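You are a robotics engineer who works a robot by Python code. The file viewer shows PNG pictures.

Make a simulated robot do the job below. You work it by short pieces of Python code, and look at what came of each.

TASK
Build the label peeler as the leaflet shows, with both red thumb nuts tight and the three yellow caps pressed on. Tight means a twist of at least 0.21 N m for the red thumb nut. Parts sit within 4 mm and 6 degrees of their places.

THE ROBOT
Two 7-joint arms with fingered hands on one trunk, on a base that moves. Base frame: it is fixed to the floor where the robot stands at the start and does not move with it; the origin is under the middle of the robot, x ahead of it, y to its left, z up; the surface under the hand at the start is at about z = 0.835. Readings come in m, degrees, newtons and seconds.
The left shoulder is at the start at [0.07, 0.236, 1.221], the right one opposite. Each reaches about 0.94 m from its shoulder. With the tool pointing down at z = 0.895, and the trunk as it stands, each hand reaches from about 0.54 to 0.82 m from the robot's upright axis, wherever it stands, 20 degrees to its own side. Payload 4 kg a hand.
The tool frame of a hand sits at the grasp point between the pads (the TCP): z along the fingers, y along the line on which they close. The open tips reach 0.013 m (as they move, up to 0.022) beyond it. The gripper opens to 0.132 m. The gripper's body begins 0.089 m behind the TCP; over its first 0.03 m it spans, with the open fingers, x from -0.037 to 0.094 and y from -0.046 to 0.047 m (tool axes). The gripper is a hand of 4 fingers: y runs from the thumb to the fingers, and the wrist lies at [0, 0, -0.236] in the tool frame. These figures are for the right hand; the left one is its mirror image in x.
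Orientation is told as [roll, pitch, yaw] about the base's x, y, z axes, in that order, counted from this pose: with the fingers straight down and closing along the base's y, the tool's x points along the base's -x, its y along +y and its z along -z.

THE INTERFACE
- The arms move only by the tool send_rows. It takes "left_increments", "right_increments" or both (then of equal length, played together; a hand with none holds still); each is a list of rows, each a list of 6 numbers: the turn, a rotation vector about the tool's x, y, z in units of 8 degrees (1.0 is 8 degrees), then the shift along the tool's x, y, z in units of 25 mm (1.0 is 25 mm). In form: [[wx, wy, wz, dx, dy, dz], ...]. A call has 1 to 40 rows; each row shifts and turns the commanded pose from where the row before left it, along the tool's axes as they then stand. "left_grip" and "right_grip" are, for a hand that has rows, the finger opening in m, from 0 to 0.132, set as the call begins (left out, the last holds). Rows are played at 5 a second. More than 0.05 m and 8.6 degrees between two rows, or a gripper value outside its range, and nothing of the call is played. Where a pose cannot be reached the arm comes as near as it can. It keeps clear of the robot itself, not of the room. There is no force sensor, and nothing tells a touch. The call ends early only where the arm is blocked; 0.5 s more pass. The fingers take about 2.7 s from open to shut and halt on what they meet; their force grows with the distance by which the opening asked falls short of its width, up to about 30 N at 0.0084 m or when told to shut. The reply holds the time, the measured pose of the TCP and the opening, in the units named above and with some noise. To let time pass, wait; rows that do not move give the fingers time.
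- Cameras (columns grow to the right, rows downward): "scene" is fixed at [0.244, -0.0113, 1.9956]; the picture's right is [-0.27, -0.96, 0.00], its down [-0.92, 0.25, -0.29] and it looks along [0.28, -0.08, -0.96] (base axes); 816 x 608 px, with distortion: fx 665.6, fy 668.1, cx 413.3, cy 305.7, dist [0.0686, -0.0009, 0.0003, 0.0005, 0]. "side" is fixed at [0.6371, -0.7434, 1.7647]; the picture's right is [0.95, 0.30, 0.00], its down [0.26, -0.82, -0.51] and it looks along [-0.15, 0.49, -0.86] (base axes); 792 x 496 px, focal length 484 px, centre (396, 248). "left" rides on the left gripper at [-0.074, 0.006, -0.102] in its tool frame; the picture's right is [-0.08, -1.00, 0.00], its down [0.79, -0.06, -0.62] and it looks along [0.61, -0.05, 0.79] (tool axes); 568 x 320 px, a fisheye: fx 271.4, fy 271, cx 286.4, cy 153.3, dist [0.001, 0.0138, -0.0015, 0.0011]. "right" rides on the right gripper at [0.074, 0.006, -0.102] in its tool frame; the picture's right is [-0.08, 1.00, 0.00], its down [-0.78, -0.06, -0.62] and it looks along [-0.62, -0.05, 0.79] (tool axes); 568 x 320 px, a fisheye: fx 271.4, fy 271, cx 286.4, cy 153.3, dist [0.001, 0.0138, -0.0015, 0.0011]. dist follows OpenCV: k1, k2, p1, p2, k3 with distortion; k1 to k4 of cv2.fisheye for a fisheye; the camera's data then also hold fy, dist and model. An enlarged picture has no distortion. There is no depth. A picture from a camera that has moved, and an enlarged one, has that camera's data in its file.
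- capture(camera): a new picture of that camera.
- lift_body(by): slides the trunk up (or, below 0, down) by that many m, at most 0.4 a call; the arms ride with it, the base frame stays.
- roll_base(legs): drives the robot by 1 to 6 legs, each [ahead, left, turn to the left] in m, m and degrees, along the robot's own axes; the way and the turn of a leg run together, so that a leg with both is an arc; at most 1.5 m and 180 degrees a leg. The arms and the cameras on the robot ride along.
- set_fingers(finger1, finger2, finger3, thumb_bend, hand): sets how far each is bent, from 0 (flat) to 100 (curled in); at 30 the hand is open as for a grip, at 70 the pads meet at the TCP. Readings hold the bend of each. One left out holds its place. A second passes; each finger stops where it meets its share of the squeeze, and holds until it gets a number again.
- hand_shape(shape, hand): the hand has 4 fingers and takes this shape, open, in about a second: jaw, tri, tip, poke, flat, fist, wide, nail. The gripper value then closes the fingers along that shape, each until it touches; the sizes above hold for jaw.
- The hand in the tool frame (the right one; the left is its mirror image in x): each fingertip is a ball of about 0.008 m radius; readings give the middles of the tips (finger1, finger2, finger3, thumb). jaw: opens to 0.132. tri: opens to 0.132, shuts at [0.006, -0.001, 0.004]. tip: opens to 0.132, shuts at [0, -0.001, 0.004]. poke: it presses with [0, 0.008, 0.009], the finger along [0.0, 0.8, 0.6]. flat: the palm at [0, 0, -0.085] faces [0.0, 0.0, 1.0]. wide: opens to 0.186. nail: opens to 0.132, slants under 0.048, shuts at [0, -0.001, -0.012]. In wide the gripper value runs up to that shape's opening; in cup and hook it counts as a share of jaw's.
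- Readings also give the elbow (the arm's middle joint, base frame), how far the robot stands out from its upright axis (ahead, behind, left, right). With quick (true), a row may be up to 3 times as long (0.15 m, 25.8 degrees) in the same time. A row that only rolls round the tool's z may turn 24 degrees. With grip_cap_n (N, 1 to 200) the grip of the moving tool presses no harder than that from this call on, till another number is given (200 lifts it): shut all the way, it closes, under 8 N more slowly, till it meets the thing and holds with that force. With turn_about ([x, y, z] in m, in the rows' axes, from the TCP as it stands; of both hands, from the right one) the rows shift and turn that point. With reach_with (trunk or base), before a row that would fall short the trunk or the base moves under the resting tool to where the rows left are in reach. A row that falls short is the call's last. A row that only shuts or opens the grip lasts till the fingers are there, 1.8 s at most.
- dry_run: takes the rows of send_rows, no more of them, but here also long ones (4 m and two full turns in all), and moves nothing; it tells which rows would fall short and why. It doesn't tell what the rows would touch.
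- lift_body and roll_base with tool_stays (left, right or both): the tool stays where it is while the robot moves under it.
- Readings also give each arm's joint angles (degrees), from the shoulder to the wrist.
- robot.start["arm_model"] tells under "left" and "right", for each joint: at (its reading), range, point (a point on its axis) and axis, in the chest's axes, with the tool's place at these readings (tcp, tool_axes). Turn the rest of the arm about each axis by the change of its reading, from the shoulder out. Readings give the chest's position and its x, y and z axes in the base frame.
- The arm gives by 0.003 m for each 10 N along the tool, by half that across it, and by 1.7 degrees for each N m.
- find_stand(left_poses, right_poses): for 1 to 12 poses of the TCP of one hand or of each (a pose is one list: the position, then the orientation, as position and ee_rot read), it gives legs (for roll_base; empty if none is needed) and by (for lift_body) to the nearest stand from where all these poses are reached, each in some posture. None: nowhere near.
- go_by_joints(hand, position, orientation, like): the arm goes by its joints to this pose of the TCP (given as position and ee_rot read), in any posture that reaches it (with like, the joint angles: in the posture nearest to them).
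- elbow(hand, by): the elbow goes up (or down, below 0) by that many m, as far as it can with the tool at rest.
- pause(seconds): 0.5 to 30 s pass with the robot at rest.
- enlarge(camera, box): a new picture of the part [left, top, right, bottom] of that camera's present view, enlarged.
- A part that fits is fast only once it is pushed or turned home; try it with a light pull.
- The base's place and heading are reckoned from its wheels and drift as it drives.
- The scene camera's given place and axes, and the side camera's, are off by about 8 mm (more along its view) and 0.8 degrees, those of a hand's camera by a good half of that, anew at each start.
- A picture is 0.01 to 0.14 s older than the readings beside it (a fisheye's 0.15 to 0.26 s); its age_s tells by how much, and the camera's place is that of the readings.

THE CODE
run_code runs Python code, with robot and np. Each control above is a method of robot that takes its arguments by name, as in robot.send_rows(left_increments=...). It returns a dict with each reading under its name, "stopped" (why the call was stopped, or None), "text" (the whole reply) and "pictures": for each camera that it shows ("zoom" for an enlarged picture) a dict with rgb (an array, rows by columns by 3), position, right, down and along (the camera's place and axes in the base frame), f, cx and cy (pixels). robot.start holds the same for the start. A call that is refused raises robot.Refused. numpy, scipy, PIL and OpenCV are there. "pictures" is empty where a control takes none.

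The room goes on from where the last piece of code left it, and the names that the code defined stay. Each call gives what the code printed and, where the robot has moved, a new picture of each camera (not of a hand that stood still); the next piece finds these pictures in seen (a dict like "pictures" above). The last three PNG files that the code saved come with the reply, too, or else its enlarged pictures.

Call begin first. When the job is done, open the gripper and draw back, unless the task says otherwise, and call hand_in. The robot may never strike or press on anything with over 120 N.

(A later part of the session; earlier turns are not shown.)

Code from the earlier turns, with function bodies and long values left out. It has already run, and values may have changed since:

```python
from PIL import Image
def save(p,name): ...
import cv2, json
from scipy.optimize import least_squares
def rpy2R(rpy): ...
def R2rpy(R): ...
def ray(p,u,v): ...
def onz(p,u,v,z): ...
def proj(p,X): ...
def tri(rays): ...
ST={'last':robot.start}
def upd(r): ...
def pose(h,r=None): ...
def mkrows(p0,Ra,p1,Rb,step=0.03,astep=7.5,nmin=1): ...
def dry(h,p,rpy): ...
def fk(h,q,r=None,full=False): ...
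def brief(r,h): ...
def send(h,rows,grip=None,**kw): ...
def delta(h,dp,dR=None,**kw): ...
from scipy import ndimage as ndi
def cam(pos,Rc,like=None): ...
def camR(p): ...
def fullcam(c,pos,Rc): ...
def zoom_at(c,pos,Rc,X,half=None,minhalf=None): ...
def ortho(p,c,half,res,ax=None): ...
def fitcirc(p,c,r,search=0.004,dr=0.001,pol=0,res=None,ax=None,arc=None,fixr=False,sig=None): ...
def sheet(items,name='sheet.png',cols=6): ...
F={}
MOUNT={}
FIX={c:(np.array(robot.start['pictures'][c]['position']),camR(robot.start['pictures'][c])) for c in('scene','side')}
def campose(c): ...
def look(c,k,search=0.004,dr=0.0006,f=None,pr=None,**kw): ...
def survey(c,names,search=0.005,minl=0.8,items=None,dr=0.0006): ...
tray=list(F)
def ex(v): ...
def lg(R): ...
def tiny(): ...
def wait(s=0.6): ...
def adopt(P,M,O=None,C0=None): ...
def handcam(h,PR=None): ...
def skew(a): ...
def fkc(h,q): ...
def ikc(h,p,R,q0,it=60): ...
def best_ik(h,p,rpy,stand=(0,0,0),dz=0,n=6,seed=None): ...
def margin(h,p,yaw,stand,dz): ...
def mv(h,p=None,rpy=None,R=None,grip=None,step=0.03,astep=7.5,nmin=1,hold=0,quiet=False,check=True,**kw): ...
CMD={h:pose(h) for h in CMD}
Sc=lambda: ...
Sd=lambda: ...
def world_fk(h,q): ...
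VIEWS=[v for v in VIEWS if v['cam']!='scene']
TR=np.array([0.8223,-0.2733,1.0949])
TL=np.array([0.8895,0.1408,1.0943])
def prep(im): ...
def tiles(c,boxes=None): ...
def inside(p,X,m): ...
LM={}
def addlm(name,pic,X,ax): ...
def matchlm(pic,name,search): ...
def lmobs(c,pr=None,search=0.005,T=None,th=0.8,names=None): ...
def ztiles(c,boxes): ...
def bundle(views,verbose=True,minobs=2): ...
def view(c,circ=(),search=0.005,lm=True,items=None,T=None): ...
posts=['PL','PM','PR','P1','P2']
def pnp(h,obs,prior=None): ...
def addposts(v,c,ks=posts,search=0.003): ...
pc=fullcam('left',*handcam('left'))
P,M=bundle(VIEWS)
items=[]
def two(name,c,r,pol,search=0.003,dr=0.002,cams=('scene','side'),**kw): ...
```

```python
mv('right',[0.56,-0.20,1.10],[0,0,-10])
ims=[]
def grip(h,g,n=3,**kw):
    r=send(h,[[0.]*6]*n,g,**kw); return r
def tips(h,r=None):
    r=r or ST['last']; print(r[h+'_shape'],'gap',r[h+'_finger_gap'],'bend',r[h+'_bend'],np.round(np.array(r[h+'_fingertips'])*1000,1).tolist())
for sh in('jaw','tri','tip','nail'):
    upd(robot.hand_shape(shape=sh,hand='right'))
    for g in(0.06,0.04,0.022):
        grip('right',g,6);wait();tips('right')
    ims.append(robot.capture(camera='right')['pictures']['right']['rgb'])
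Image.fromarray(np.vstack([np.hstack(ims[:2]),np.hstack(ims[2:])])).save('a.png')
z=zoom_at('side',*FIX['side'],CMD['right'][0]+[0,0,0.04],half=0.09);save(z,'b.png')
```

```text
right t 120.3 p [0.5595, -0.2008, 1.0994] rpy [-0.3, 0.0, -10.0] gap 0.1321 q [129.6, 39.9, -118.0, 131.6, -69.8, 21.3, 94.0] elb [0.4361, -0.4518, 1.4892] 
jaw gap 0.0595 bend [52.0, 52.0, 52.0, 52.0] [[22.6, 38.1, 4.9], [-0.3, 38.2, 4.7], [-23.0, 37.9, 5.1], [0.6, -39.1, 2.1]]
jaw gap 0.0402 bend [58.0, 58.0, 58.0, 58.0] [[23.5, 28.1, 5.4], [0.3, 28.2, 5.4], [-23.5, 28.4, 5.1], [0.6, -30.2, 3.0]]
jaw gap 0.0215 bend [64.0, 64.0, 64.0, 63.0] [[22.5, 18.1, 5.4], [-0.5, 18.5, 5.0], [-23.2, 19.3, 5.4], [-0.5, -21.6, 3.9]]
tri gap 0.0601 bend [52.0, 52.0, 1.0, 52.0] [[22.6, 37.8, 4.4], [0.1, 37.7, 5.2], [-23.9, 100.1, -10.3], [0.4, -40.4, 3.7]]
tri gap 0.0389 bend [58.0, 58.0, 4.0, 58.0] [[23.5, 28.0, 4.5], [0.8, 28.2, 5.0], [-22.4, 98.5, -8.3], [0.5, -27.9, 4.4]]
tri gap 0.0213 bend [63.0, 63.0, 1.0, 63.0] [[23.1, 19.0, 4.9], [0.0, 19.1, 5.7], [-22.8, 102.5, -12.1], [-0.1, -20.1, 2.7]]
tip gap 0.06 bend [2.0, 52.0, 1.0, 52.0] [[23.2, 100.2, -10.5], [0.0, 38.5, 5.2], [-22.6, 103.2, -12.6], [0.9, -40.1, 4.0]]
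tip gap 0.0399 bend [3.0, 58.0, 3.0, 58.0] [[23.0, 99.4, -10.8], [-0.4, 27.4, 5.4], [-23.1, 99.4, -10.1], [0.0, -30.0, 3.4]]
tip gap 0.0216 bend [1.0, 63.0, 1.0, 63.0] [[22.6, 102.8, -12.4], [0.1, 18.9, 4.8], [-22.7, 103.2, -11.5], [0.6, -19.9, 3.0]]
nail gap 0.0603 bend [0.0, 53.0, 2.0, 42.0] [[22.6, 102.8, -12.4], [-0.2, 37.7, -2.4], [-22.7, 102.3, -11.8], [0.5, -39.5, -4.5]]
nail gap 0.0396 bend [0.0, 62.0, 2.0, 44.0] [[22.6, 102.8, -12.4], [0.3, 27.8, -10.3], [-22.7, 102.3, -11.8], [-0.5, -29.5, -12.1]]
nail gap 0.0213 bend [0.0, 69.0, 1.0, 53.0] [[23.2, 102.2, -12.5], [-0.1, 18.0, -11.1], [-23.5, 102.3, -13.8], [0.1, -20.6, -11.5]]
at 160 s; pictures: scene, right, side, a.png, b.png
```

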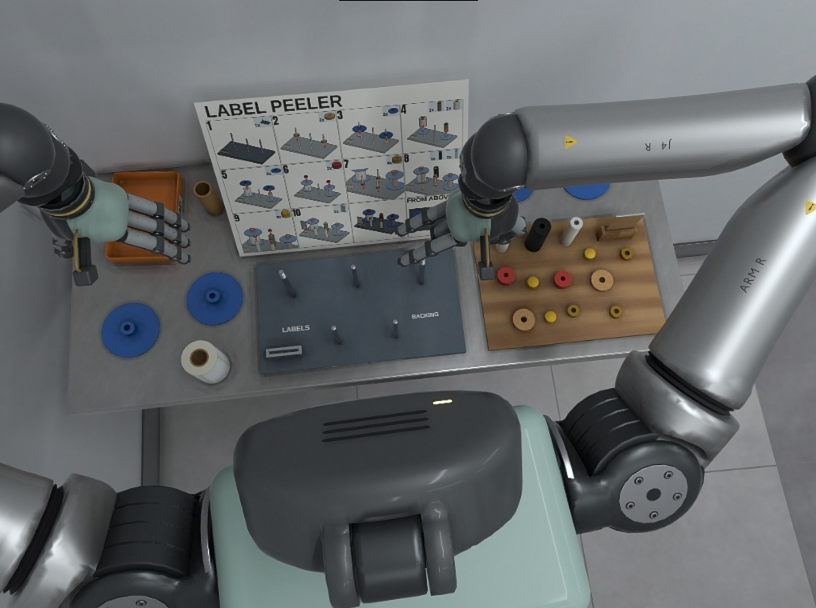

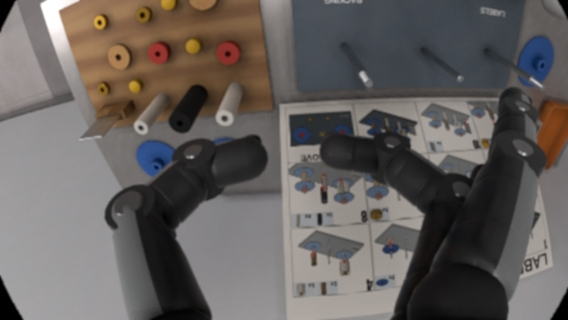

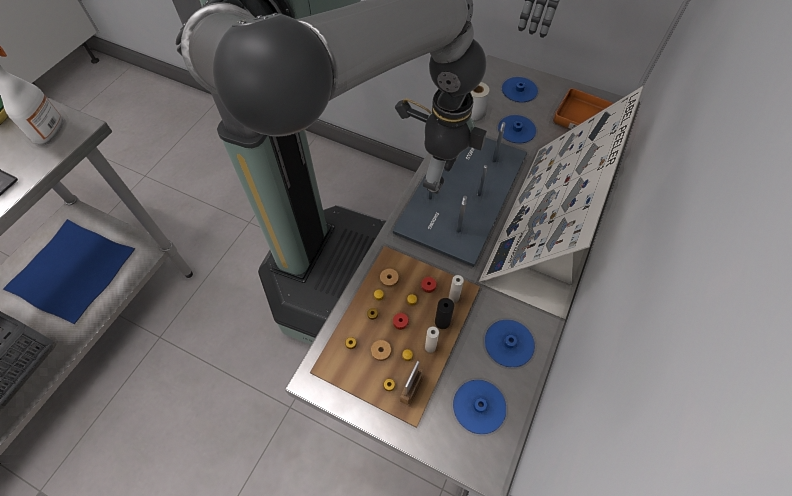

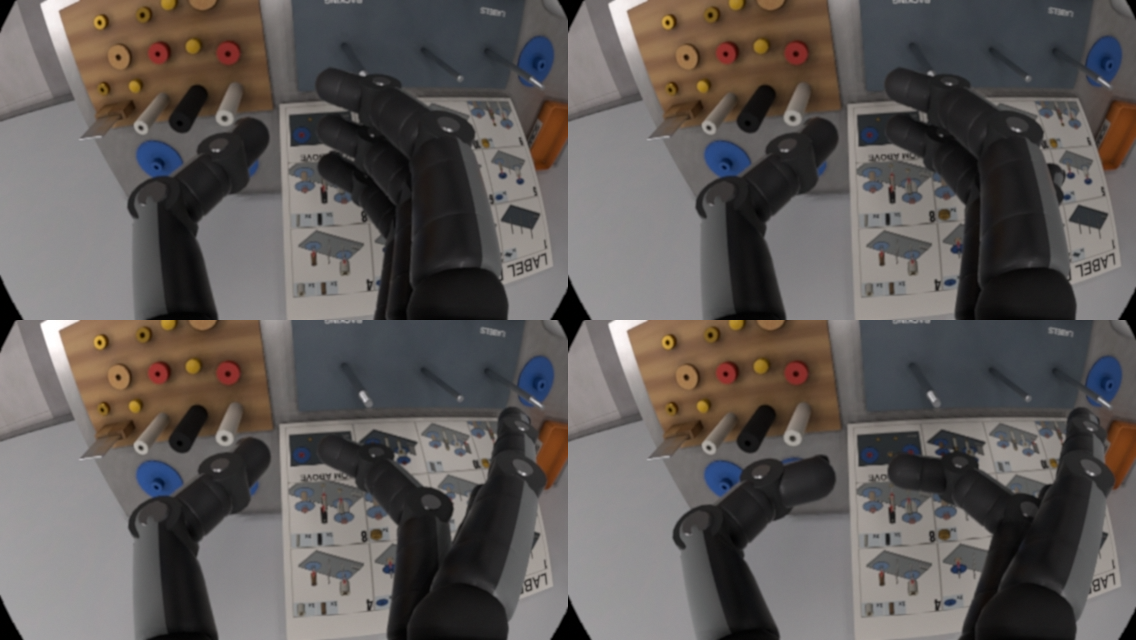

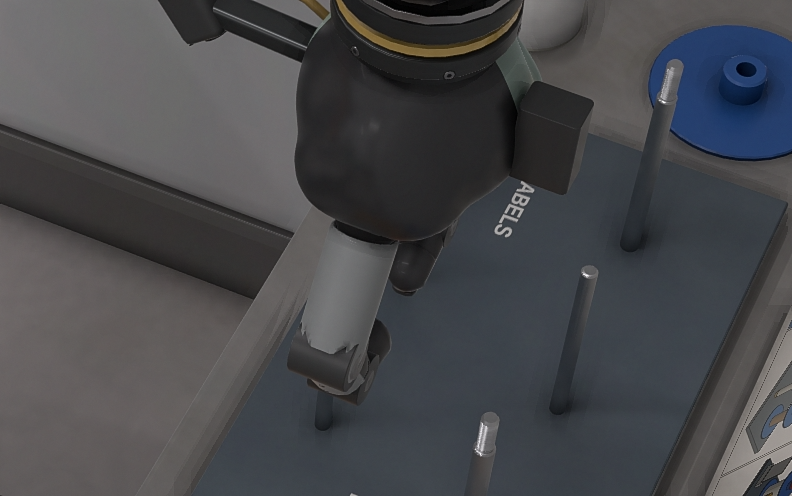

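```python
upd(robot.hand_shape(shape='jaw',hand='right'))
mv('right',[0.50,-0.30,1.0],[0,0,-10],grip=0.13);wait()
def locate(h,circ=(),lm=True,boxes=None,search=0.003,quiet=False):
    obs={}
    for k in circ:
        f=look(h,k,search,0.0003)
        if f and f['inl']>0.8: obs[k]=f
    if lm: obs.update(lmobs(h,search=search,T=tiles(h,boxes)))
    PR,y,sd=pnp(h,obs); ST[h]=PR
    if not quiet: print('loc',h,len(obs),PR[0],R2rpy(PR[1]).round(2),'-cmd',((PR[0]-CMD[h][0])*1000).round(1),'-meas',(y[:3]*1000).round(1),'sd',(sd*1000).round(2))
    return PR
PR=locate('right',['corkA','redA','redB','sp1','whA','blk','corkB'],lm=False)
pr=handcam('right',PR)
def vplane(pic,c,half,res=0.0001,marks=()):
    d=np.array(c)-pic['position'];d[2]=0;d/=np.linalg.norm(d);ax=np.stack([np.cross(d,[0,0,1]),[0,0,-1],d],1)
    return ortho(pic,c,half,res,ax)
def basez(pic,c,r,zs):
    d=pic['position']-c;a0=np.arctan2(d[1],d[0]);th=a0+np.radians(np.linspace(-55,55,40));g=np.log(pic['rgb'].astype(np.float32)+12);out=[]
    for z in zs:
        X=np.stack([c[0]+r*np.cos(th),c[1]+r*np.sin(th),z+0*th],1);uv=proj(pic,X)
        out.append([ndi.map_coordinates(g[...,k],[uv[:,1],uv[:,0]],order=1).mean() for k in range(3)])
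    gr=np.linalg.norm(np.gradient(ndi.gaussian_filter1d(np.array(out),1,axis=0),axis=0),axis=1)
    pk=[i for i in range(1,len(zs)-1) if gr[i]>gr[i-1] and gr[i]>gr[i+1]]
    return [(round(zs[i],4),round(gr[i]*100,1)) for i in sorted(pk,key=lambda i:-gr[i])[:3]]
ims=[]
for k,r in [('blk',.016),('whA',.011),('redA',.0158),('corkB',.02),('cap2',.01),('dR1',.05)]:
    c=F[k]['c'].copy();c[2]=0.845;z=zoom_at('right',*pr,c,half=r*1.6);ims.append((k,cv2.resize(z['rgb'],(200,200))))
    print(k,F[k]['c'],basez(z,c,r,np.arange(0.830,0.86,0.0001)))
z=zoom_at('right',*pr,[0.60,-0.51,0.88],half=0.06);save(z,'a.png');sheet(ims)
z=zoom_at('scene',*FIX['scene'],[0.535,0.12,0.86],half=0.04);save(z,'b.png');ZS=z
```

```text
right t 162.8 p [0.4993, -0.3007, 1.0009] rpy [-0.3, 0.0, -9.9] gap 0.1313 q [124.4, 59.9, -132.3, 140.2, -70.1, 1.6, 80.3] elb [0.3745, -0.5349, 1.4152] 
loc right 7 [ 0.4991 -0.3005  1.0022] [-0.23 -0.04 -9.9 ] -cmd [-0.9 -0.5  2.2] -meas [-0.2  0.   1.1] sd [0.24 0.18 0.18]
blk [ 0.6195 -0.3606  0.9268] [(np.float64(0.8431), np.float32(19.8)), (np.float64(0.8451), np.float32(1.6)), (np.float64(0.8458), np.float32(1.3))]
whA [ 0.6291 -0.3014  0.9268] [(np.float64(0.8428), np.float32(5.4)), (np.float64(0.8413), np.float32(1.4)), (np.float64(0.8401), np.float32(1.3))]
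redA [ 0.5711 -0.2905  0.8568] [(np.float64(0.8565), np.float32(6.7)), (np.float64(0.8433), np.float32(3.8)), (np.float64(0.8445), np.float32(2.1))]
corkB [ 0.5182 -0.456   0.8517] [(np.float64(0.8509), np.float32(8.2)), (np.float64(0.8429), np.float32(4.9)), (np.float64(0.8531), np.float32(2.7))]
cap2 [ 0.5465 -0.3341  0.8549] [(np.float64(0.8513), np.float32(6.1)), (np.float64(0.855), np.float32(5.6)), (np.float64(0.8526), np.float32(5.0))]
dR1 [ 0.7598 -0.3617  0.8527] [(np.float64(0.8368), np.float32(6.4)), (np.float64(0.8351), np.float32(6.1)), (np.float64(0.8565), np.float32(1.2))]
at 163 s; pictures: scene, right, side, a.png, sheet.png, b.png
```

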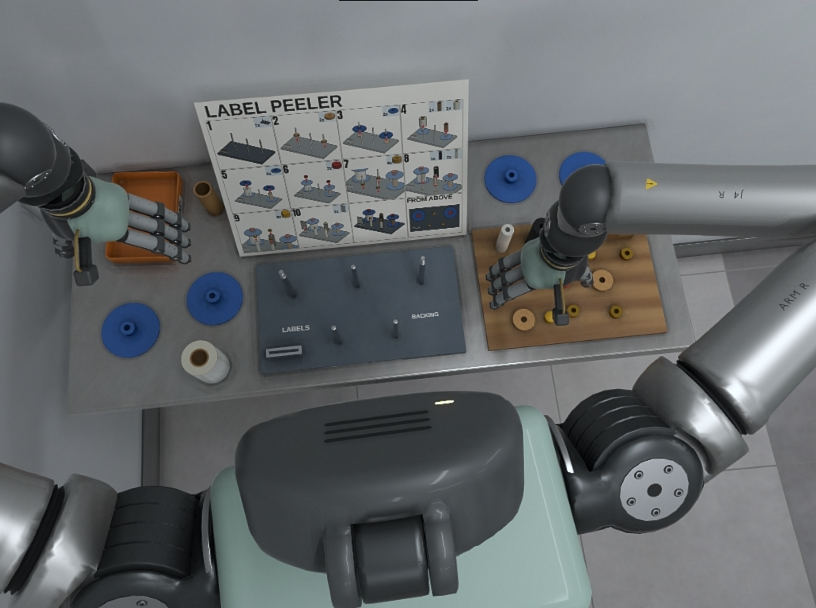

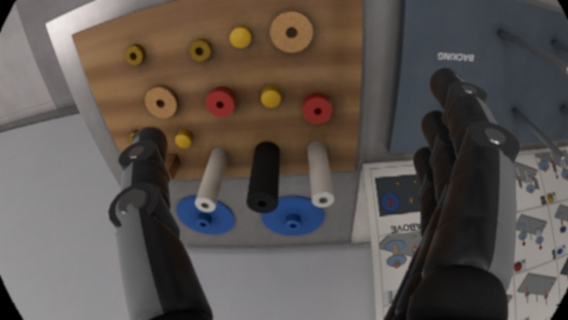

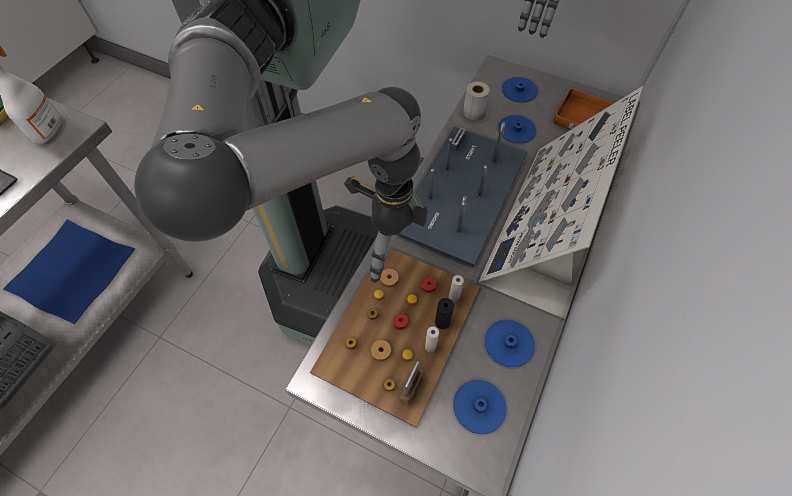

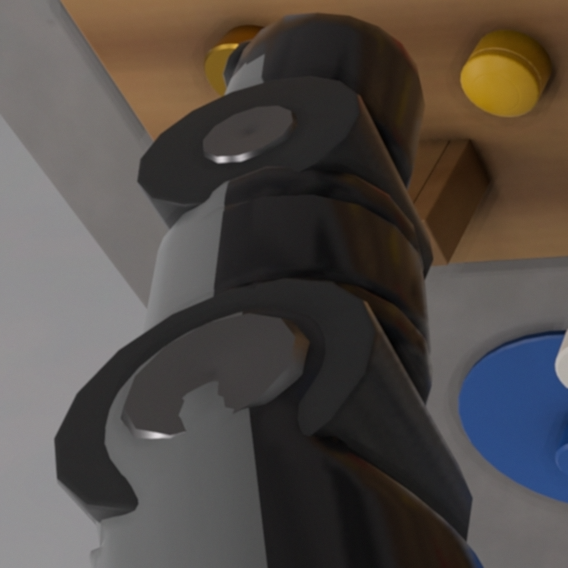

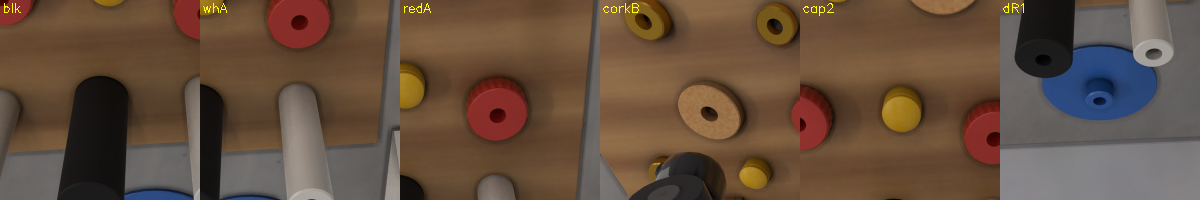

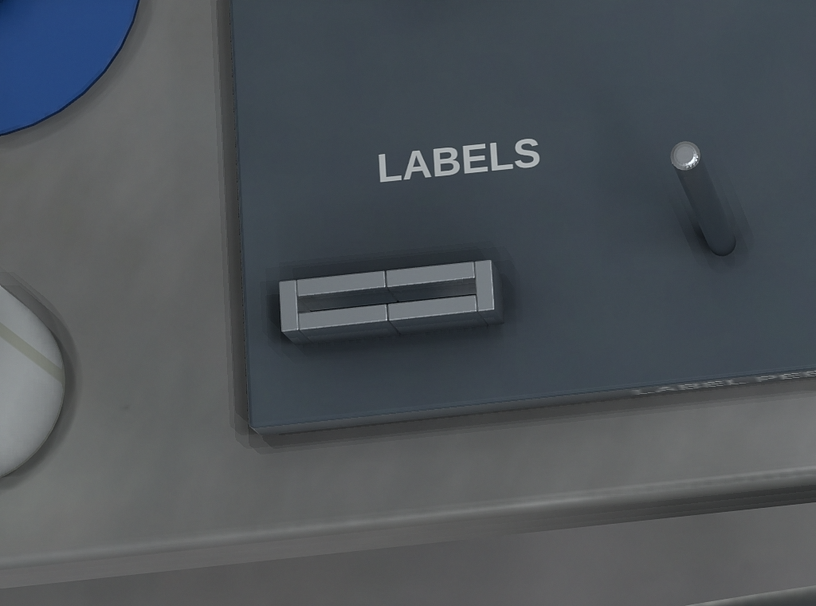

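```python
ZT=0.8428
def loc2(h='right',circ=['corkA','redA','corkB','whA','sp1']):
    pos,Rc=campose(h); z=cam(pos,Rc,robot.enlarge(camera=h,box=[140,10,350,215])['pictures']['zoom']);obs={}
    for k in tray:
        if k in F and inside(z,F[k]['c'],0.012):
            f=fitcirc(z,F[k]['c'],F[k]['r'],0.003,0.0003,1)
            if f and f['inl']>0.8: obs[k]=f
    return pnp(h,obs)[0]
p00=loc2()[0];c0=CMD['right'][0].copy()
for d in [(.4,0,0),(.8,0,0),(1.2,0,0),(1.6,0,0),(1.2,0,0),(.8,0,0),(0,0,0),(0,.5,0),(0,1,0),(0,1.5,0),(0,1,0),(0,0,0),(0,0,-2),(0,0,-5),(0,0,-10),(0,0,-20),(0,0,-10),(0,0,0)]:
    mv('right',c0+np.array(d)/1000,quiet=True);wait();PR=loc2()
    print(d,((PR[0]-p00)*1000).round(2),'err',((PR[0]-CMD['right'][0])*1000).round(2),R2rpy(PR[1]).round(2),((pose('right')[0]-PR[0])*1000).round(1))
tiny()
```

```text
(0.4, 0, 0) [ 1.09 -0.02 -0.67] err [-0.1  -0.4   1.62] [-0.25 -0.04 -9.93] [-0.8  1.2 -0. ]
(0.8, 0, 0) [ 1.93 -1.18 -1.38] err [ 0.34 -1.57  0.91] [-0.25 -0.04 -9.95] [-1.2  1.6 -0.4]
(1.2, 0, 0) [ 2.41 -0.28 -1.03] err [ 0.42 -0.67  1.26] [-0.22  0.01 -9.93] [ 0.2 -0.3  0.1]
(1.6, 0, 0) [ 2.74  0.8  -1.8 ] err [0.36 0.42 0.49] [-0.24 -0.02 -9.93] [-0.1 -0.1 -0.8]
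(1.2, 0, 0) [ 2.77  0.8  -1.77] err [0.78 0.42 0.52] [-0.23 -0.02 -9.94] [-0.1 -0.1 -0.8]
(0.8, 0, 0) [ 2.05  1.12 -1.37] err [0.47 0.74 0.92] [-0.23  0.02 -9.94] [0.5 0.6 0.6]
(0, 0, 0) [ 0.93  1.17 -1.54] err [0.14 0.79 0.75] [-0.25 -0.04 -9.94] [-0.3  0.7 -1. ]
(0, 0.5, 0) [ 0.85  1.13 -1.53] err [0.06 0.25 0.76] [-0.26 -0.03 -9.94] [-0.3  0.8 -1. ]
(0, 1, 0) [ 0.9   1.13 -2.27] err [ 0.11 -0.25  0.02] [-0.24 -0.04 -9.93] [-0.9 -0.1 -1.3]
(0, 1.5, 0) [ 1.15  1.15 -2.84] err [ 0.37 -0.73 -0.55] [-0.22  0.02 -9.93] [ 0.1 -0.3  0.9]
(0, 1, 0) [ 1.2   1.15 -2.8 ] err [ 0.41 -0.23 -0.5 ] [-0.22  0.02 -9.93] [ 0.2 -0.3  0.8]
(0, 0, 0) [ 1.09 -0.3  -2.06] err [ 0.3  -0.68  0.23] [-0.24  0.   -9.94] [-0.1  0.4  0.4]
(0, 0, -2) [ 0.09  0.13 -3.84] err [-0.7  -0.25  0.45] [-0.25 -0.01 -9.94] [ 0.2  0.4 -0.6]
(0, 0, -5) [ 0.27 -0.18 -6.78] err [-0.52 -0.56  0.51] [-0.23 -0.03 -9.94] [-0.7  0.5 -0. ]
(0, 0, -10) [  0.71  -0.63 -11.69] err [-0.07 -1.01  0.61] [-0.21 -0.01 -9.93] [-0.7 -0.7  0.8]
(0, 0, -20) [  1.87  -0.16 -21.38] err [ 1.08 -0.55  0.91] [-0.23  0.   -9.92] [-0.1 -0.2  0.4]
(0, 0, -10) [  2.25   0.46 -11.63] err [1.46 0.07 0.67] [-0.21 -0.   -9.92] [-0.4  0.7  0.4]
(0, 0, 0) [ 2.55  0.53 -1.65] err [1.76 0.15 0.64] [-0.21 -0.01 -9.92] [-0.8  1.1  0.8]
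at 184 s; pictures: scene, side, t.png
```

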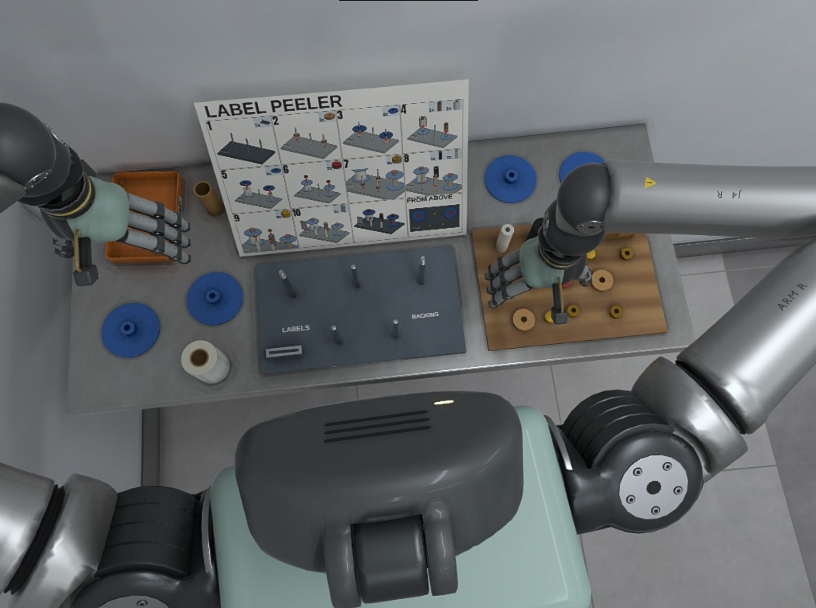

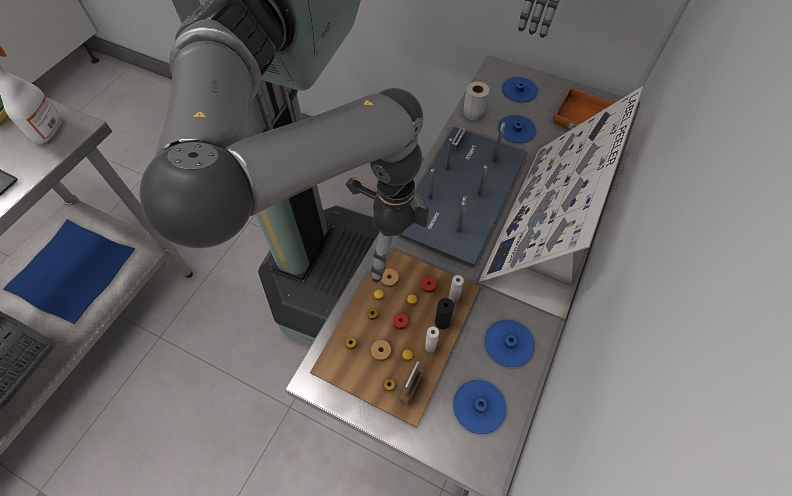

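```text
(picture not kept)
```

```python
def toolcam(h): t,Mm=MOUNT[h]; return fullcam(h,t,Mm)
def onx(p,u,v,x):
    o,d=ray(p,u,v); return o+d*(x-o[0])/d[0]
tc=toolcam('right')
for n,uv,x in [('thumb DIP .022',(219,149),.011),('thumb PIP .022',(153,199),.012),('f2 DIP .022',(377,135),.009),('f2 PIP',(431,183),.010),('f1 DIP jaw',(381,79),.032),('f1 PIP jaw',(451,125),.033),('thumb DIP open',(134,155),.011),('thumb PIP open',(128,207),.012),('f1 DIP open',(470,90),.032),('f1 PIP open',(493,137),.033),('nail thumb DIP',(192,151),.011),('nail th PIP',(126,205),.012),('nail f2 DIP',(392,141),.009),('nail f2 PIP',(460,187),.01),('f1 flat DIP',(521,95),.032),('f1 flat PIP',(523,147),.033)]:
    print(n,(onx(tc,*uv,x)*1000).round(1))
import matplotlib; matplotlib.use('Agg'); import matplotlib.pyplot as plt
```

```text
thumb DIP .022 [ 11.  -29.  -19.2]
thumb PIP .022 [ 12. -47. -46.]
f2 DIP .022 [  9.   33.5 -13.3]
f2 PIP [ 10.   44.7 -43.5]
f1 DIP jaw [ 32.   33.7 -10.1]
f1 PIP jaw [ 33.   44.6 -44.2]
thumb DIP open [ 11.  -68.7 -19.3]
thumb PIP open [ 12.  -55.9 -49.8]
f1 DIP open [ 32.   68.1 -19.2]
f1 PIP open [ 33.   55.8 -50.7]
nail thumb DIP [ 11.  -40.4 -19.3]
nail th PIP [ 12.  -57.2 -48.9]
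nail f2 DIP [  9.   38.6 -17.9]
nail f2 PIP [ 10.   54.9 -46.7]
f1 flat DIP [ 32.   95.  -21.7]
f1 flat PIP [ 33.   64.1 -55.9]
Traceback (most recent call last):
  File "code36", line 8, in <module>
    import matplotlib; matplotlib.use('Agg'); import matplotlib.pyplot as plt
    ^^^^^^^^^^^^^^^^^
ModuleNotFoundError: No module named 'matplotlib'
at 184 s; pictures: none, as the robot has not moved
```

```python
def handspheres(h,gap,shape='jaw',g13=None):
    S_=[]
    def chain(x,pts,rs):
        for (a,b,ra,rb) in zip(pts[:-1],pts[1:],rs[:-1],rs[1:]):
            for s in np.linspace(0,1,5): S_.append([x,a[0]+(b[0]-a[0])*s,a[1]+(b[1]-a[1])*s,ra+(rb-ra)*s])
    def fing(x,t,sg=1,thumb=False):
        dip=t+0.015-0.37*(t-0.018); pip=0.044+0.21*(t-0.018)
        chain(x,[(sg*t,0.004 if thumb else 0.005),(sg*dip,-0.017),(sg*pip,-0.047),(sg*0.032,-0.09)],[0.0095 if thumb else 0.008,0.012,0.013,0.013])
    t=gap/2+0.008
    fing(0,t);fing(0,t+0.002,-1,True)
    for x in(0.023,-0.023):
        if shape=='jaw': fing(x,t if g13 is None else g13/2+0.008)
        else: chain(x,[(0.103,-0.012),(0.092,-0.026),(0.064,-0.056),(0.032,-0.09)],[0.008,0.012,0.013,0.013])
    for x in(-0.025,0,0.025):
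        for y in(-0.032,0,0.032):
            for z in(-0.10,-0.13): S_.append([x,y,z,0.015])
    S_+=[[0.08,0.004,-0.11,0.024],[0.06,0,-0.135,0.02],[-0.055,0,-0.14,0.025],[0,0,-0.18,0.05],[0,0,-0.236,0.05]]
    S_=np.array(S_)
    if h=='left': S_[:,0]*=-1
    return S_
OB={}
def setob(k,c,r,z0,z1): OB[k]=(np.array(c[:2]),r,z0,z1)
for k,r,z1 in [('corkA',.02,.8517),('corkB',.02,.8517),('redA',.016,.857),('redB',.016,.857),('sp1',.011,.853),('sp2',.011,.853),('sp3',.011,.853),('cap1',.01,.858),('cap2',.01,.858),('cap3',.01,.858),('whA',.011,.927),('whB',.011,.927),('blk',.016,.927),('dR1',.012,.853),('dR2',.012,.853),('dL1',.012,.853),('dL2',.012,.853),('roll',.029,.915),('core',.0155,.915),('PL',.005,.98),('PR',.005,.98),('PM',.004,.956),('P1',.004,.956),('P2',.004,.956)]: setob(k,F[k]['c'],r,0.83,z1)
YT=-9.2; EU=np.array([np.cos(np.radians(YT)),np.sin(np.radians(YT)),0]);EV=np.array([-EU[1],EU[0],0])
pp=tri([ray(Sc(),627,216.5),ray(Sd(),412.5,374)]);print(pp)
for i,s in enumerate(np.linspace(-0.026,0.026,6)): setob(f'peel{i}',np.array([pp[0][0],pp[0][1],0])+EV*s,0.009,0.83,0.925)
LP=np.array([F[k]['c'] for k in LM if k[0]=='L']);Lc=LP.mean(0);Ln=np.linalg.svd(LP-Lc)[2][2];Ln*=np.sign(Ln[2]);print(Lc,Ln)
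def clear(h,p,R,gap,shape='jaw',skip=(),g13=None):
    S_=handspheres(h,gap,shape,g13);X=S_[:,:3]@R.T+p;best=(9,None)
    for k,(c,r,z0,z1) in OB.items():
        if k in skip: continue
        dr=np.linalg.norm(X[:,:2]-c,axis=1)-r;dz=np.maximum(X[:,2]-z1,z0-X[:,2])
        d=np.where((dr<0)&(dz<0),np.maximum(dr,dz),np.hypot(np.maximum(dr,0),np.maximum(dz,0)))-S_[:,3]
        if d.min()<best[0]: best=(d.min(),k)
    up=np.cross(Ln,EV);up*=np.sign(up[2]);a=(X-Lc)@EV;b=(X-Lc)@up;n=(X-Lc)@Ln
    a0,a1=(TR-Lc)@EV,(TL-Lc)@EV;b1=(TL-Lc)@up
    d=np.sqrt(np.maximum(0,np.maximum(a0-a,a-a1))**2+np.maximum(0,b-b1)**2+np.maximum(0,n)**2)-S_[:,3]
    if d.min()<best[0]: best=(d.min(),'leaflet')
    return round(best[0]*1000,1),best[1]
def yaws(h,p,gap,shape='jaw',skip=(),rng=range(-100,101,15),g13=None):
    print([(y,)+tuple(map(lambda v:v if isinstance(v,str) else float(v),min(clear(h,np.array(p),rpy2R([0,0,y]),gap,shape,skip),clear(h,np.array(p),rpy2R([0,0,y]),gap,shape,skip,g13)))) for y in rng])
for k in('corkA','corkB'):
    print(k);yaws('right',[*F[k]['c'][:2],ZT+0.0135],0.054,skip=[k])
```

```text
(array([ 0.5959, -0.5065,  0.9291]), [0.0006, 0.0006])
[ 0.7665 -0.0635  0.9534] [-0.8546  0.1387  0.5004]
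corkA
[(-100, 7.2, 'cap2'), (-85, 7.0, 'cap2'), (-70, 13.6, 'cap2'), (-55, 13.8, 'cap1'), (-40, 3.6, 'cap1'), (-25, -6.1, 'cap1'), (-10, -10.6, 'cap1'), (5, -6.0, 'cap1'), (20, 3.8, 'cap1'), (35, 13.9, 'cap1'), (50, 10.9, 'cap2'), (65, 10.3, 'cap2'), (80, 15.6, 'cap2'), (95, 14.1, 'cap1')]
corkB
[(-100, -3.5, 'cap3'), (-85, -4.2, 'cap3'), (-70, -3.1, 'cap3'), (-55, -9.3, 'cap3'), (-40, -4.6, 'cap3'), (-25, 6.1, 'cap3'), (-10, 7.2, 'redB'), (5, 2.8, 'redB'), (20, 1.9, 'redB'), (35, 7.9, 'redB'), (50, 2.0, 'sp2'), (65, -0.4, 'sp2'), (80, -1.9, 'cap3'), (95, -5.9, 'cap3')]
at 184 s; pictures: none, as the robot has not moved
```

```python
STATIC=set(tray+['dL1','dL2','cap1','cap2','cap3','roll'])
def locate(h,boxes=None,search=0.003,quiet=False,sync=True):
    """hand pose from its camera: holes of parts that have not been moved + leaflet patches"""
    pos,Rc=campose(h); T=tiles(h,boxes or [[170,0,400,200],[20,0,220,220],[360,0,550,200]]); Tc=[cam(pos,Rc,t) for t in T]; obs={}
    for k in STATIC:
        cand=[t for t in Tc if inside(t,F[k]['c'],F[k]['r']+search+0.003)]
        if not cand or (pos[2]-F[k]['c'][2])/np.linalg.norm(pos-F[k]['c'])<0.3: continue
        f=fitcirc(max(cand,key=lambda t:t['f']),F[k]['c'],F[k]['r'],search,0.0003,F[k].get('pol',1))
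        if f and f['inl']>0.8 and abs(f['r']/F[k]['r']-1)<0.06: obs[k]=f
    obs.update(lmobs(h,search=search,T=T))
    PR,y,sd=pnp(h,obs); ST[h]=PR; ST['T']=T
    if not quiet: print(' loc',h,len(obs),PR[0],R2rpy(PR[1]).round(2),'-cmd',((PR[0]-CMD[h][0])*1000).round(1),'-meas',(y[:3]*1000).round(1),'sd',(sd*1000).round(2))
    if sync: CMD[h]=PR
    return PR
def servo(h,p,R,tol=0.0007,tolz=None,n=3,boxes=None,**kw):
    p=np.array(p,float)
    for i in range(n):
        mv(h,p,R=R,quiet=True,**kw);wait();PR=locate(h,boxes);e=PR[0]-p
        if np.linalg.norm(e[:2])<tol and abs(e[2])<(tolz or tol): break
    return PR
def Ry(y): return rpy2R([0,0,y])
def shot(h,name='a.png',box=[200,30,390,220]):
    z=robot.enlarge(camera=h,box=box)['pictures']['zoom'];save(z,name);return z
h='right';k='corkA';R=Ry(35);g=np.array([*F[k]['c'][:2],ZT+0.0137])+R@[0,0.001,0]
mv(h,[g[0],g[1],0.97],R=R,grip=0.056)
servo(h,g+[0,0,0.025],R,n=1)
servo(h,g,R,step=0.01)
tips(h);shot(h)
```

```text
right t 185.7 p [0.4834, -0.2958, 0.9698] rpy [0.0, 0.3, 34.9] gap 0.061 q [115.4, 61.1, -128.6, 141.2, -70.9, -4.5, 36.3] elb [0.3754, -0.5394, 1.3804] 
 loc right 5 [ 0.4853 -0.2973  0.8807] [-0.04  0.3  34.83] -cmd [ 0.6 -1.  -0.8] -meas [-0.  -0.4 -0.3] sd [0.07 0.06 0.12]
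 loc right 4 [ 0.4834 -0.2959  0.8573] [-0.09 -0.14 35.17] -cmd [-1.3  0.4  0.8] -meas [-0.5 -0.9  0.3] sd [0.08 0.05 0.11]
 loc right 4 [ 0.4844 -0.296   0.857 ] [ 0.02 -0.12 35.25] -cmd [-0.2  0.3  0.5] -meas [ 0.1 -0.8 -0.6] sd [0.07 0.05 0.11]
jaw gap 0.0561 bend [53.0, 53.0, 53.0, 53.0] [[22.8, 35.7, 5.9], [0.0, 35.8, 5.7], [-23.1, 36.3, 5.0], [0.2, -37.8, 3.8]]
at 192 s; pictures: scene, right, side, a.png
```

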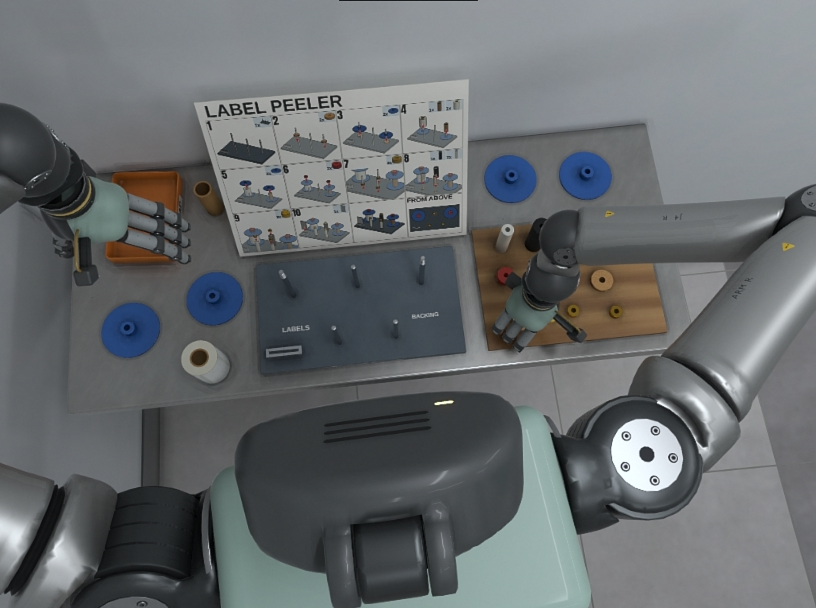

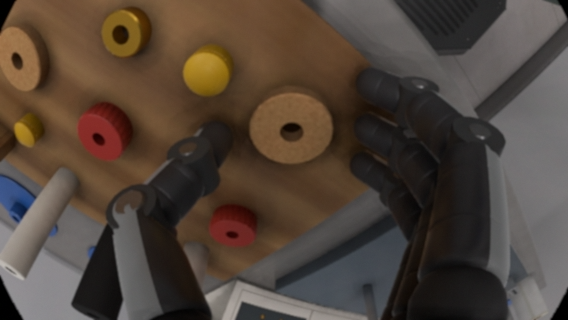

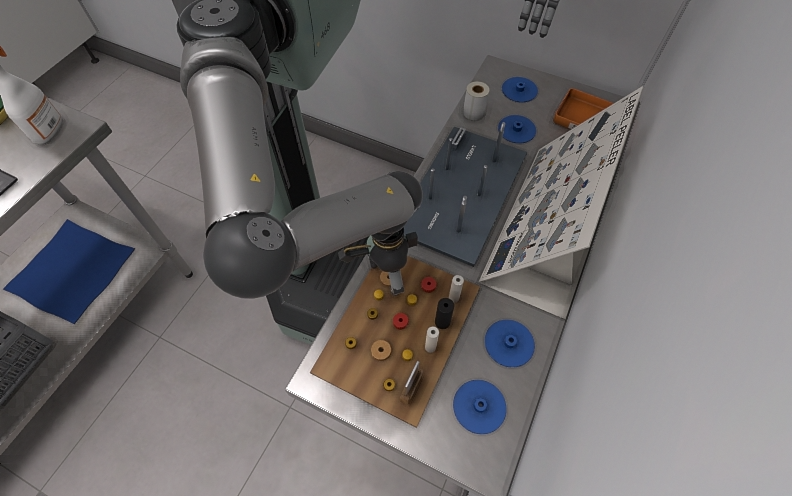

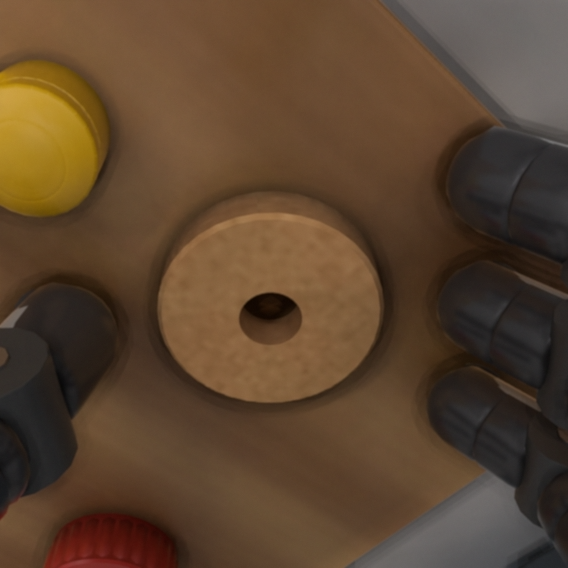

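```python
def edgepts(p,c,ax,r,w=3.0,pol=0,arc=None,n=120):
    th=np.radians(np.linspace(*(arc or(0,360)),n,endpoint=False))
    pt=lambda rr: proj(p,c+rr*(np.cos(th)[:,None]*ax[:,0]+np.sin(th)[:,None]*ax[:,1]))
    uv=pt(r);tg=np.gradient(uv,axis=0);nr=np.stack([tg[:,1],-tg[:,0]],1);nr/=np.linalg.norm(nr,axis=1)[:,None]
    nr*=np.sign(((pt(r*1.05)-uv)*nr).sum(1))[:,None]
    o=np.arange(-w-1,w+1.01,0.25);q=uv[:,None]+o[None,:,None]*nr[:,None]
    im=ndi.gaussian_filter(p['rgb'].astype(np.float32),(0.9,0.9,0))
    V=np.stack([ndi.map_coordinates(im[...,k],[q[...,1],q[...,0]],order=3,mode='nearest') for k in range(3)],-1)
    G=np.gradient(V,axis=1);Rr=np.linalg.norm(G,axis=-1) if pol==0 else pol*G.mean(-1)
    Rr=Rr[:,4:-4];kk=Rr.argmax(1);st=Rr.max(1);H_,W_=p['rgb'].shape[:2]
    ok=(kk>0)&(kk<Rr.shape[1]-1)&(st>0.25*np.median(st))&(uv[:,0]>3)&(uv[:,0]<W_-4)&(uv[:,1]>3)&(uv[:,1]<H_-4)
    return q[np.arange(n),kk+4][ok]
def axes_from(nv):
    nv=nv/np.linalg.norm(nv);a=np.cross([0,1,0],nv);a/=np.linalg.norm(a);return np.stack([a,np.cross(nv,a),nv],1)
def fit5(p,c,circles,nv=(0,0,1.),free='xyzt',ws=(6,3,2)):
    """circles: (radius, offset along axis, polarity, arc); frame = that of picture p. Returns centre, axis, rms px, vis"""
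    c=np.array(c,float);nv=np.array(nv,float);o=p['position'];Rc=camR(p);rs_=[cc[0] for cc in circles]
    for w in ws:
        ax=axes_from(nv);E=[edgepts(p,c+cc[1]*nv,ax,r,w,cc[2],cc[3] if len(cc)>3 else None) for cc,r in zip(circles,rs_)]
        Ds=[np.c_[(e[:,0]-p['cx'])/p['f'],(e[:,1]-p['cy'])/p['f'],np.ones(len(e))]@Rc.T for e in E]
        sc=p['f']/np.linalg.norm(c-o)
        def un(y):
            cc_=c+(ax@(y[:3]*[1,1,'z' in free]) if 'x' in free else 0);n2=nv+('t' in free)*(ax[:,:2]@y[3:5])*100;return cc_,n2/np.linalg.norm(n2),[r+('r' in free)*y[5+i] for i,r in enumerate(rs_)]
        def rs(y):
            cc_,n2,rr=un(y);out=[]
            for D_,cc,r in zip(Ds,circles,rr):
                c2=cc_+cc[1]*n2;X=o+D_*(((c2-o)@n2)/(D_@n2))[:,None];out.append((np.linalg.norm(X-c2,axis=1)-r)*sc)
            return np.concatenate(out+[y*30])
        so=least_squares(rs,np.zeros(5+len(circles)),loss='cauchy',f_scale=0.5,x_scale=1e-4);c,nv,rs_=un(so.x)
    v=p['rgb'].copy();ax=axes_from(nv);th=np.linspace(0,2*np.pi,36)
    for cc,r in zip(circles,rs_):
        for u in proj(p,c+cc[1]*nv+r*(np.cos(th)[:,None]*ax[:,0]+np.sin(th)[:,None]*ax[:,1])): cv2.circle(v,(int(round(u[0])),int(round(u[1]))),1,(0,255,0),-1)
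    e=np.abs(so.fun[:-len(so.x)])
    return dict(c=c,n=nv,r=rs_,inl=(e<0.8).sum()/(120*len(circles)),vis=v)
def toolzoom(h,X,half=0.026):
    t,Mm=MOUNT[h];return zoom_at(h,t,Mm,np.array(X,float),half=half)
def totool(PR,X): return PR[1].T@(np.array(X)-PR[0])
def calib_part(h,k,circles,half=0.026):
    """before the grasp: the part's apparent radii at its known place"""
    PR=ST[h];c=totool(PR,F[k]['c']);z=toolzoom(h,c,half)
    f=fit5(z,c,circles,PR[1].T@[0,0,-1.],free='xr');print('before',(f['c']*1000).round(2),np.array(f['r'])*1000,f['inl'])
    HELD[h]=dict(k=k,circles=[(r,)+tuple(cc[1:]) for r,cc in zip(f['r'],circles)],c=f['c'],n=f['n'],half=half)
def inhand(h,name='a.png',search=0.004,free='xzt'):
    Hd=HELD[h];z=toolzoom(h,Hd['c'],Hd['half']);cc=Hd['circles'][0]
    f0=fitcirc(z,Hd['c']+cc[1]*Hd['n'],cc[0],search,cc[0]*0.05,cc[2],ax=axes_from(Hd['n']))
    f=fit5(z,f0['c']-cc[1]*Hd['n'],Hd['circles'],Hd['n'],free=free)
    print(' inhand',Hd['k'],(f['c']*1000).round(2),'tilt',np.degrees(f['n'][:2]).round(2),'inl %.2f'%f['inl'],'moved',((f['c']-Hd['c'])*1000).round(2))
    Hd['c']=f['c'];Hd['n']=f['n'];Image.fromarray(f['vis']).save(name);return f
HELD={}
calib_part(h,k,[(0.0055,0,1),(0.020,0.001,0,(100,260))])
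inhand(h)
STATIC.discard(k)
r=grip(h,0.0,1,grip_cap_n=8);wait(1.5);tips(h);inhand(h)
mv(h,CMD[h][0]+[0,0,0.02],step=0.005);wait();tips(h);f=inhand(h)
```

```text
before [-0.   -1.36  5.3 ] [ 5.553 20.028] 0.9333333333333333
 inhand corkA [-0.06 -1.35  5.4 ] tilt [ 0.02 -0.21] inl 0.93 moved [-0.06  0.01  0.1 ]
jaw gap 0.0253 bend [69.0, 58.0, 70.0, 59.0] [[23.0, 10.2, 5.7], [0.1, 26.7, 4.7], [-21.5, 8.1, 6.1], [0.5, -28.6, 4.0]]
 inhand corkA [-0.11 -0.82  6.18] tilt [-0.19 -0.63] inl 0.80 moved [-0.05  0.52  0.78]
right t 195.9 p [0.4844, -0.2954, 0.876] rpy [0.0, -0.1, 35.1] gap 0.0101 q [91.8, 60.6, -122.7, 131.6, -65.0, -19.6, 27.3] elb [0.3934, -0.5362, 1.3099] 
jaw gap 0.0 bend [71.0, 68.0, 71.0, 70.0] [[22.8, 5.1, 5.6], [0.0, 9.6, 5.0], [-23.4, 3.2, 5.4], [-0.2, -9.3, 3.9]]
 inhand corkA [-1.72 -4.75  5.84] tilt [-0.54  0.13] inl 0.27 moved [-1.61 -3.93 -0.34]
at 197 s; pictures: scene, right, side, a.png
```

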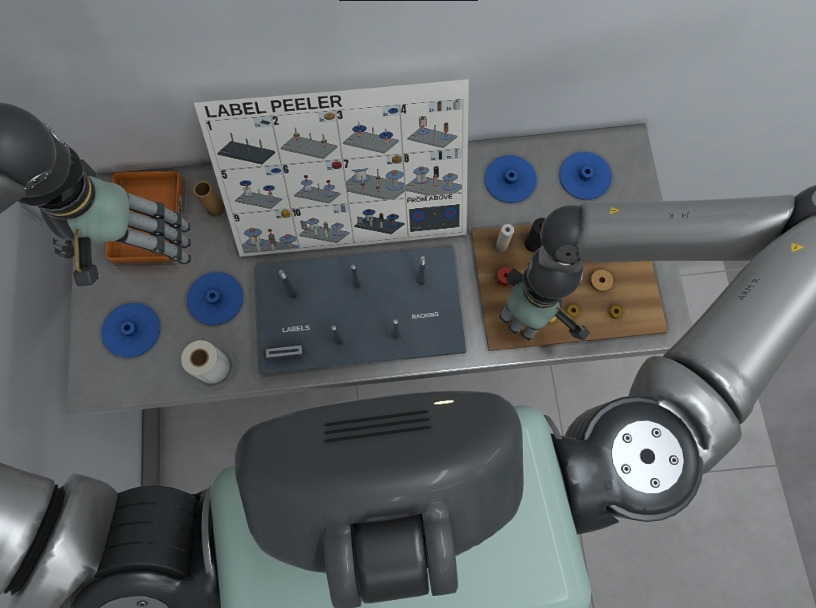

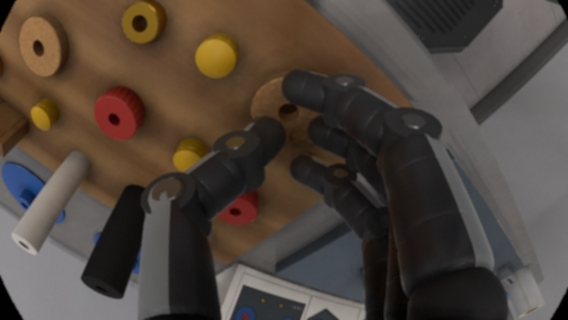

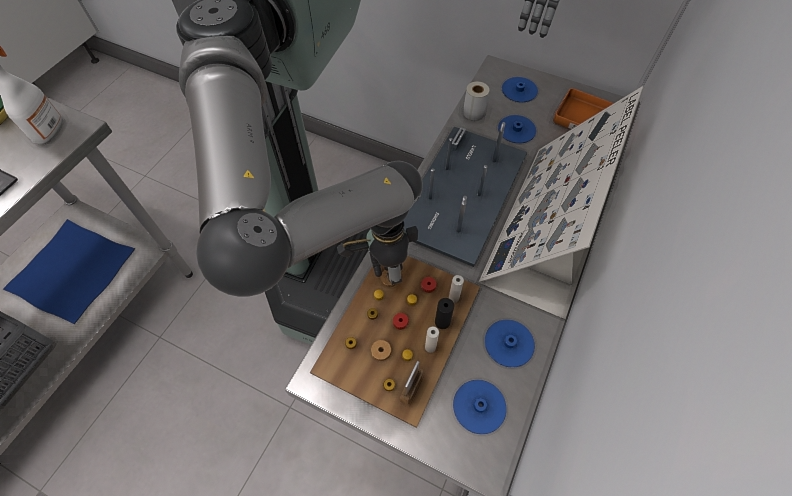

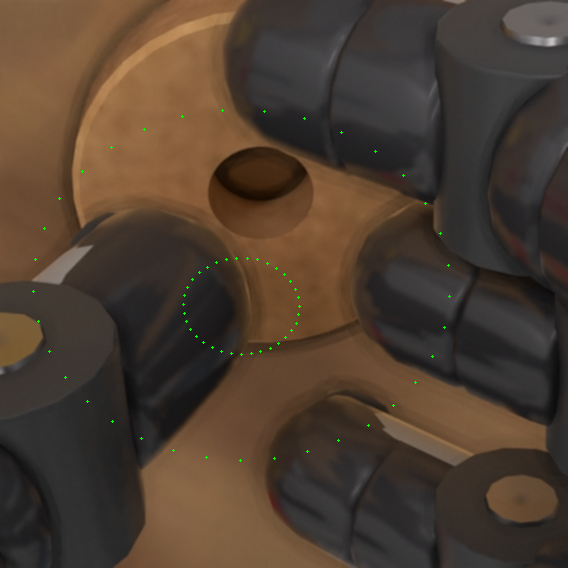

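```python
mv(h,CMD[h][0]+[0,0,0.03],step=0.01)
upd(robot.hand_shape(shape='nail',hand=h));grip(h,0.047,8);wait();tips(h)
PR=locate(h)
f=look(h,'corkA',0.004,0.0003,pr=handcam(h,PR));print(f['c']-F['corkA']['c'],f['r'],f['inl']);F['corkA']['c']=f['c']
a=robot.enlarge(camera=h,box=[175,110,265,200])['pictures']['zoom'];b=robot.enlarge(camera=h,box=[325,100,415,190])['pictures']['zoom']
Image.fromarray((np.hstack([a['rgb'],b['rgb']]).astype(float)**0.7*255**0.3).astype(np.uint8)).save('a.png')
```

```text
right t 197.8 p [0.4844, -0.2953, 0.9064] rpy [0.0, -0.1, 35.2] gap 0.0 q [95.7, 62.2, -120.5, 134.9, -69.3, -16.0, 29.9] elb [0.3873, -0.5389, 1.323] 
nail gap 0.048 bend [1.0, 59.0, 1.0, 42.0] [[22.5, 102.6, -11.5], [0.0, 32.1, -10.8], [-23.9, 102.7, -11.7], [-0.7, -33.3, -12.2]]
 loc right 6 [ 0.4846 -0.2961  0.9063] [ 0.03 -0.06 35.19] -cmd [ 0.2 -0.  -0.7] -meas [ 0.3 -0.8  0.1] sd [0.09 0.1  0.12]
[ 0.0013 -0.0003  0.    ] 0.005531999169144231 1.0
at 203 s; pictures: scene, right, side, a.png
```

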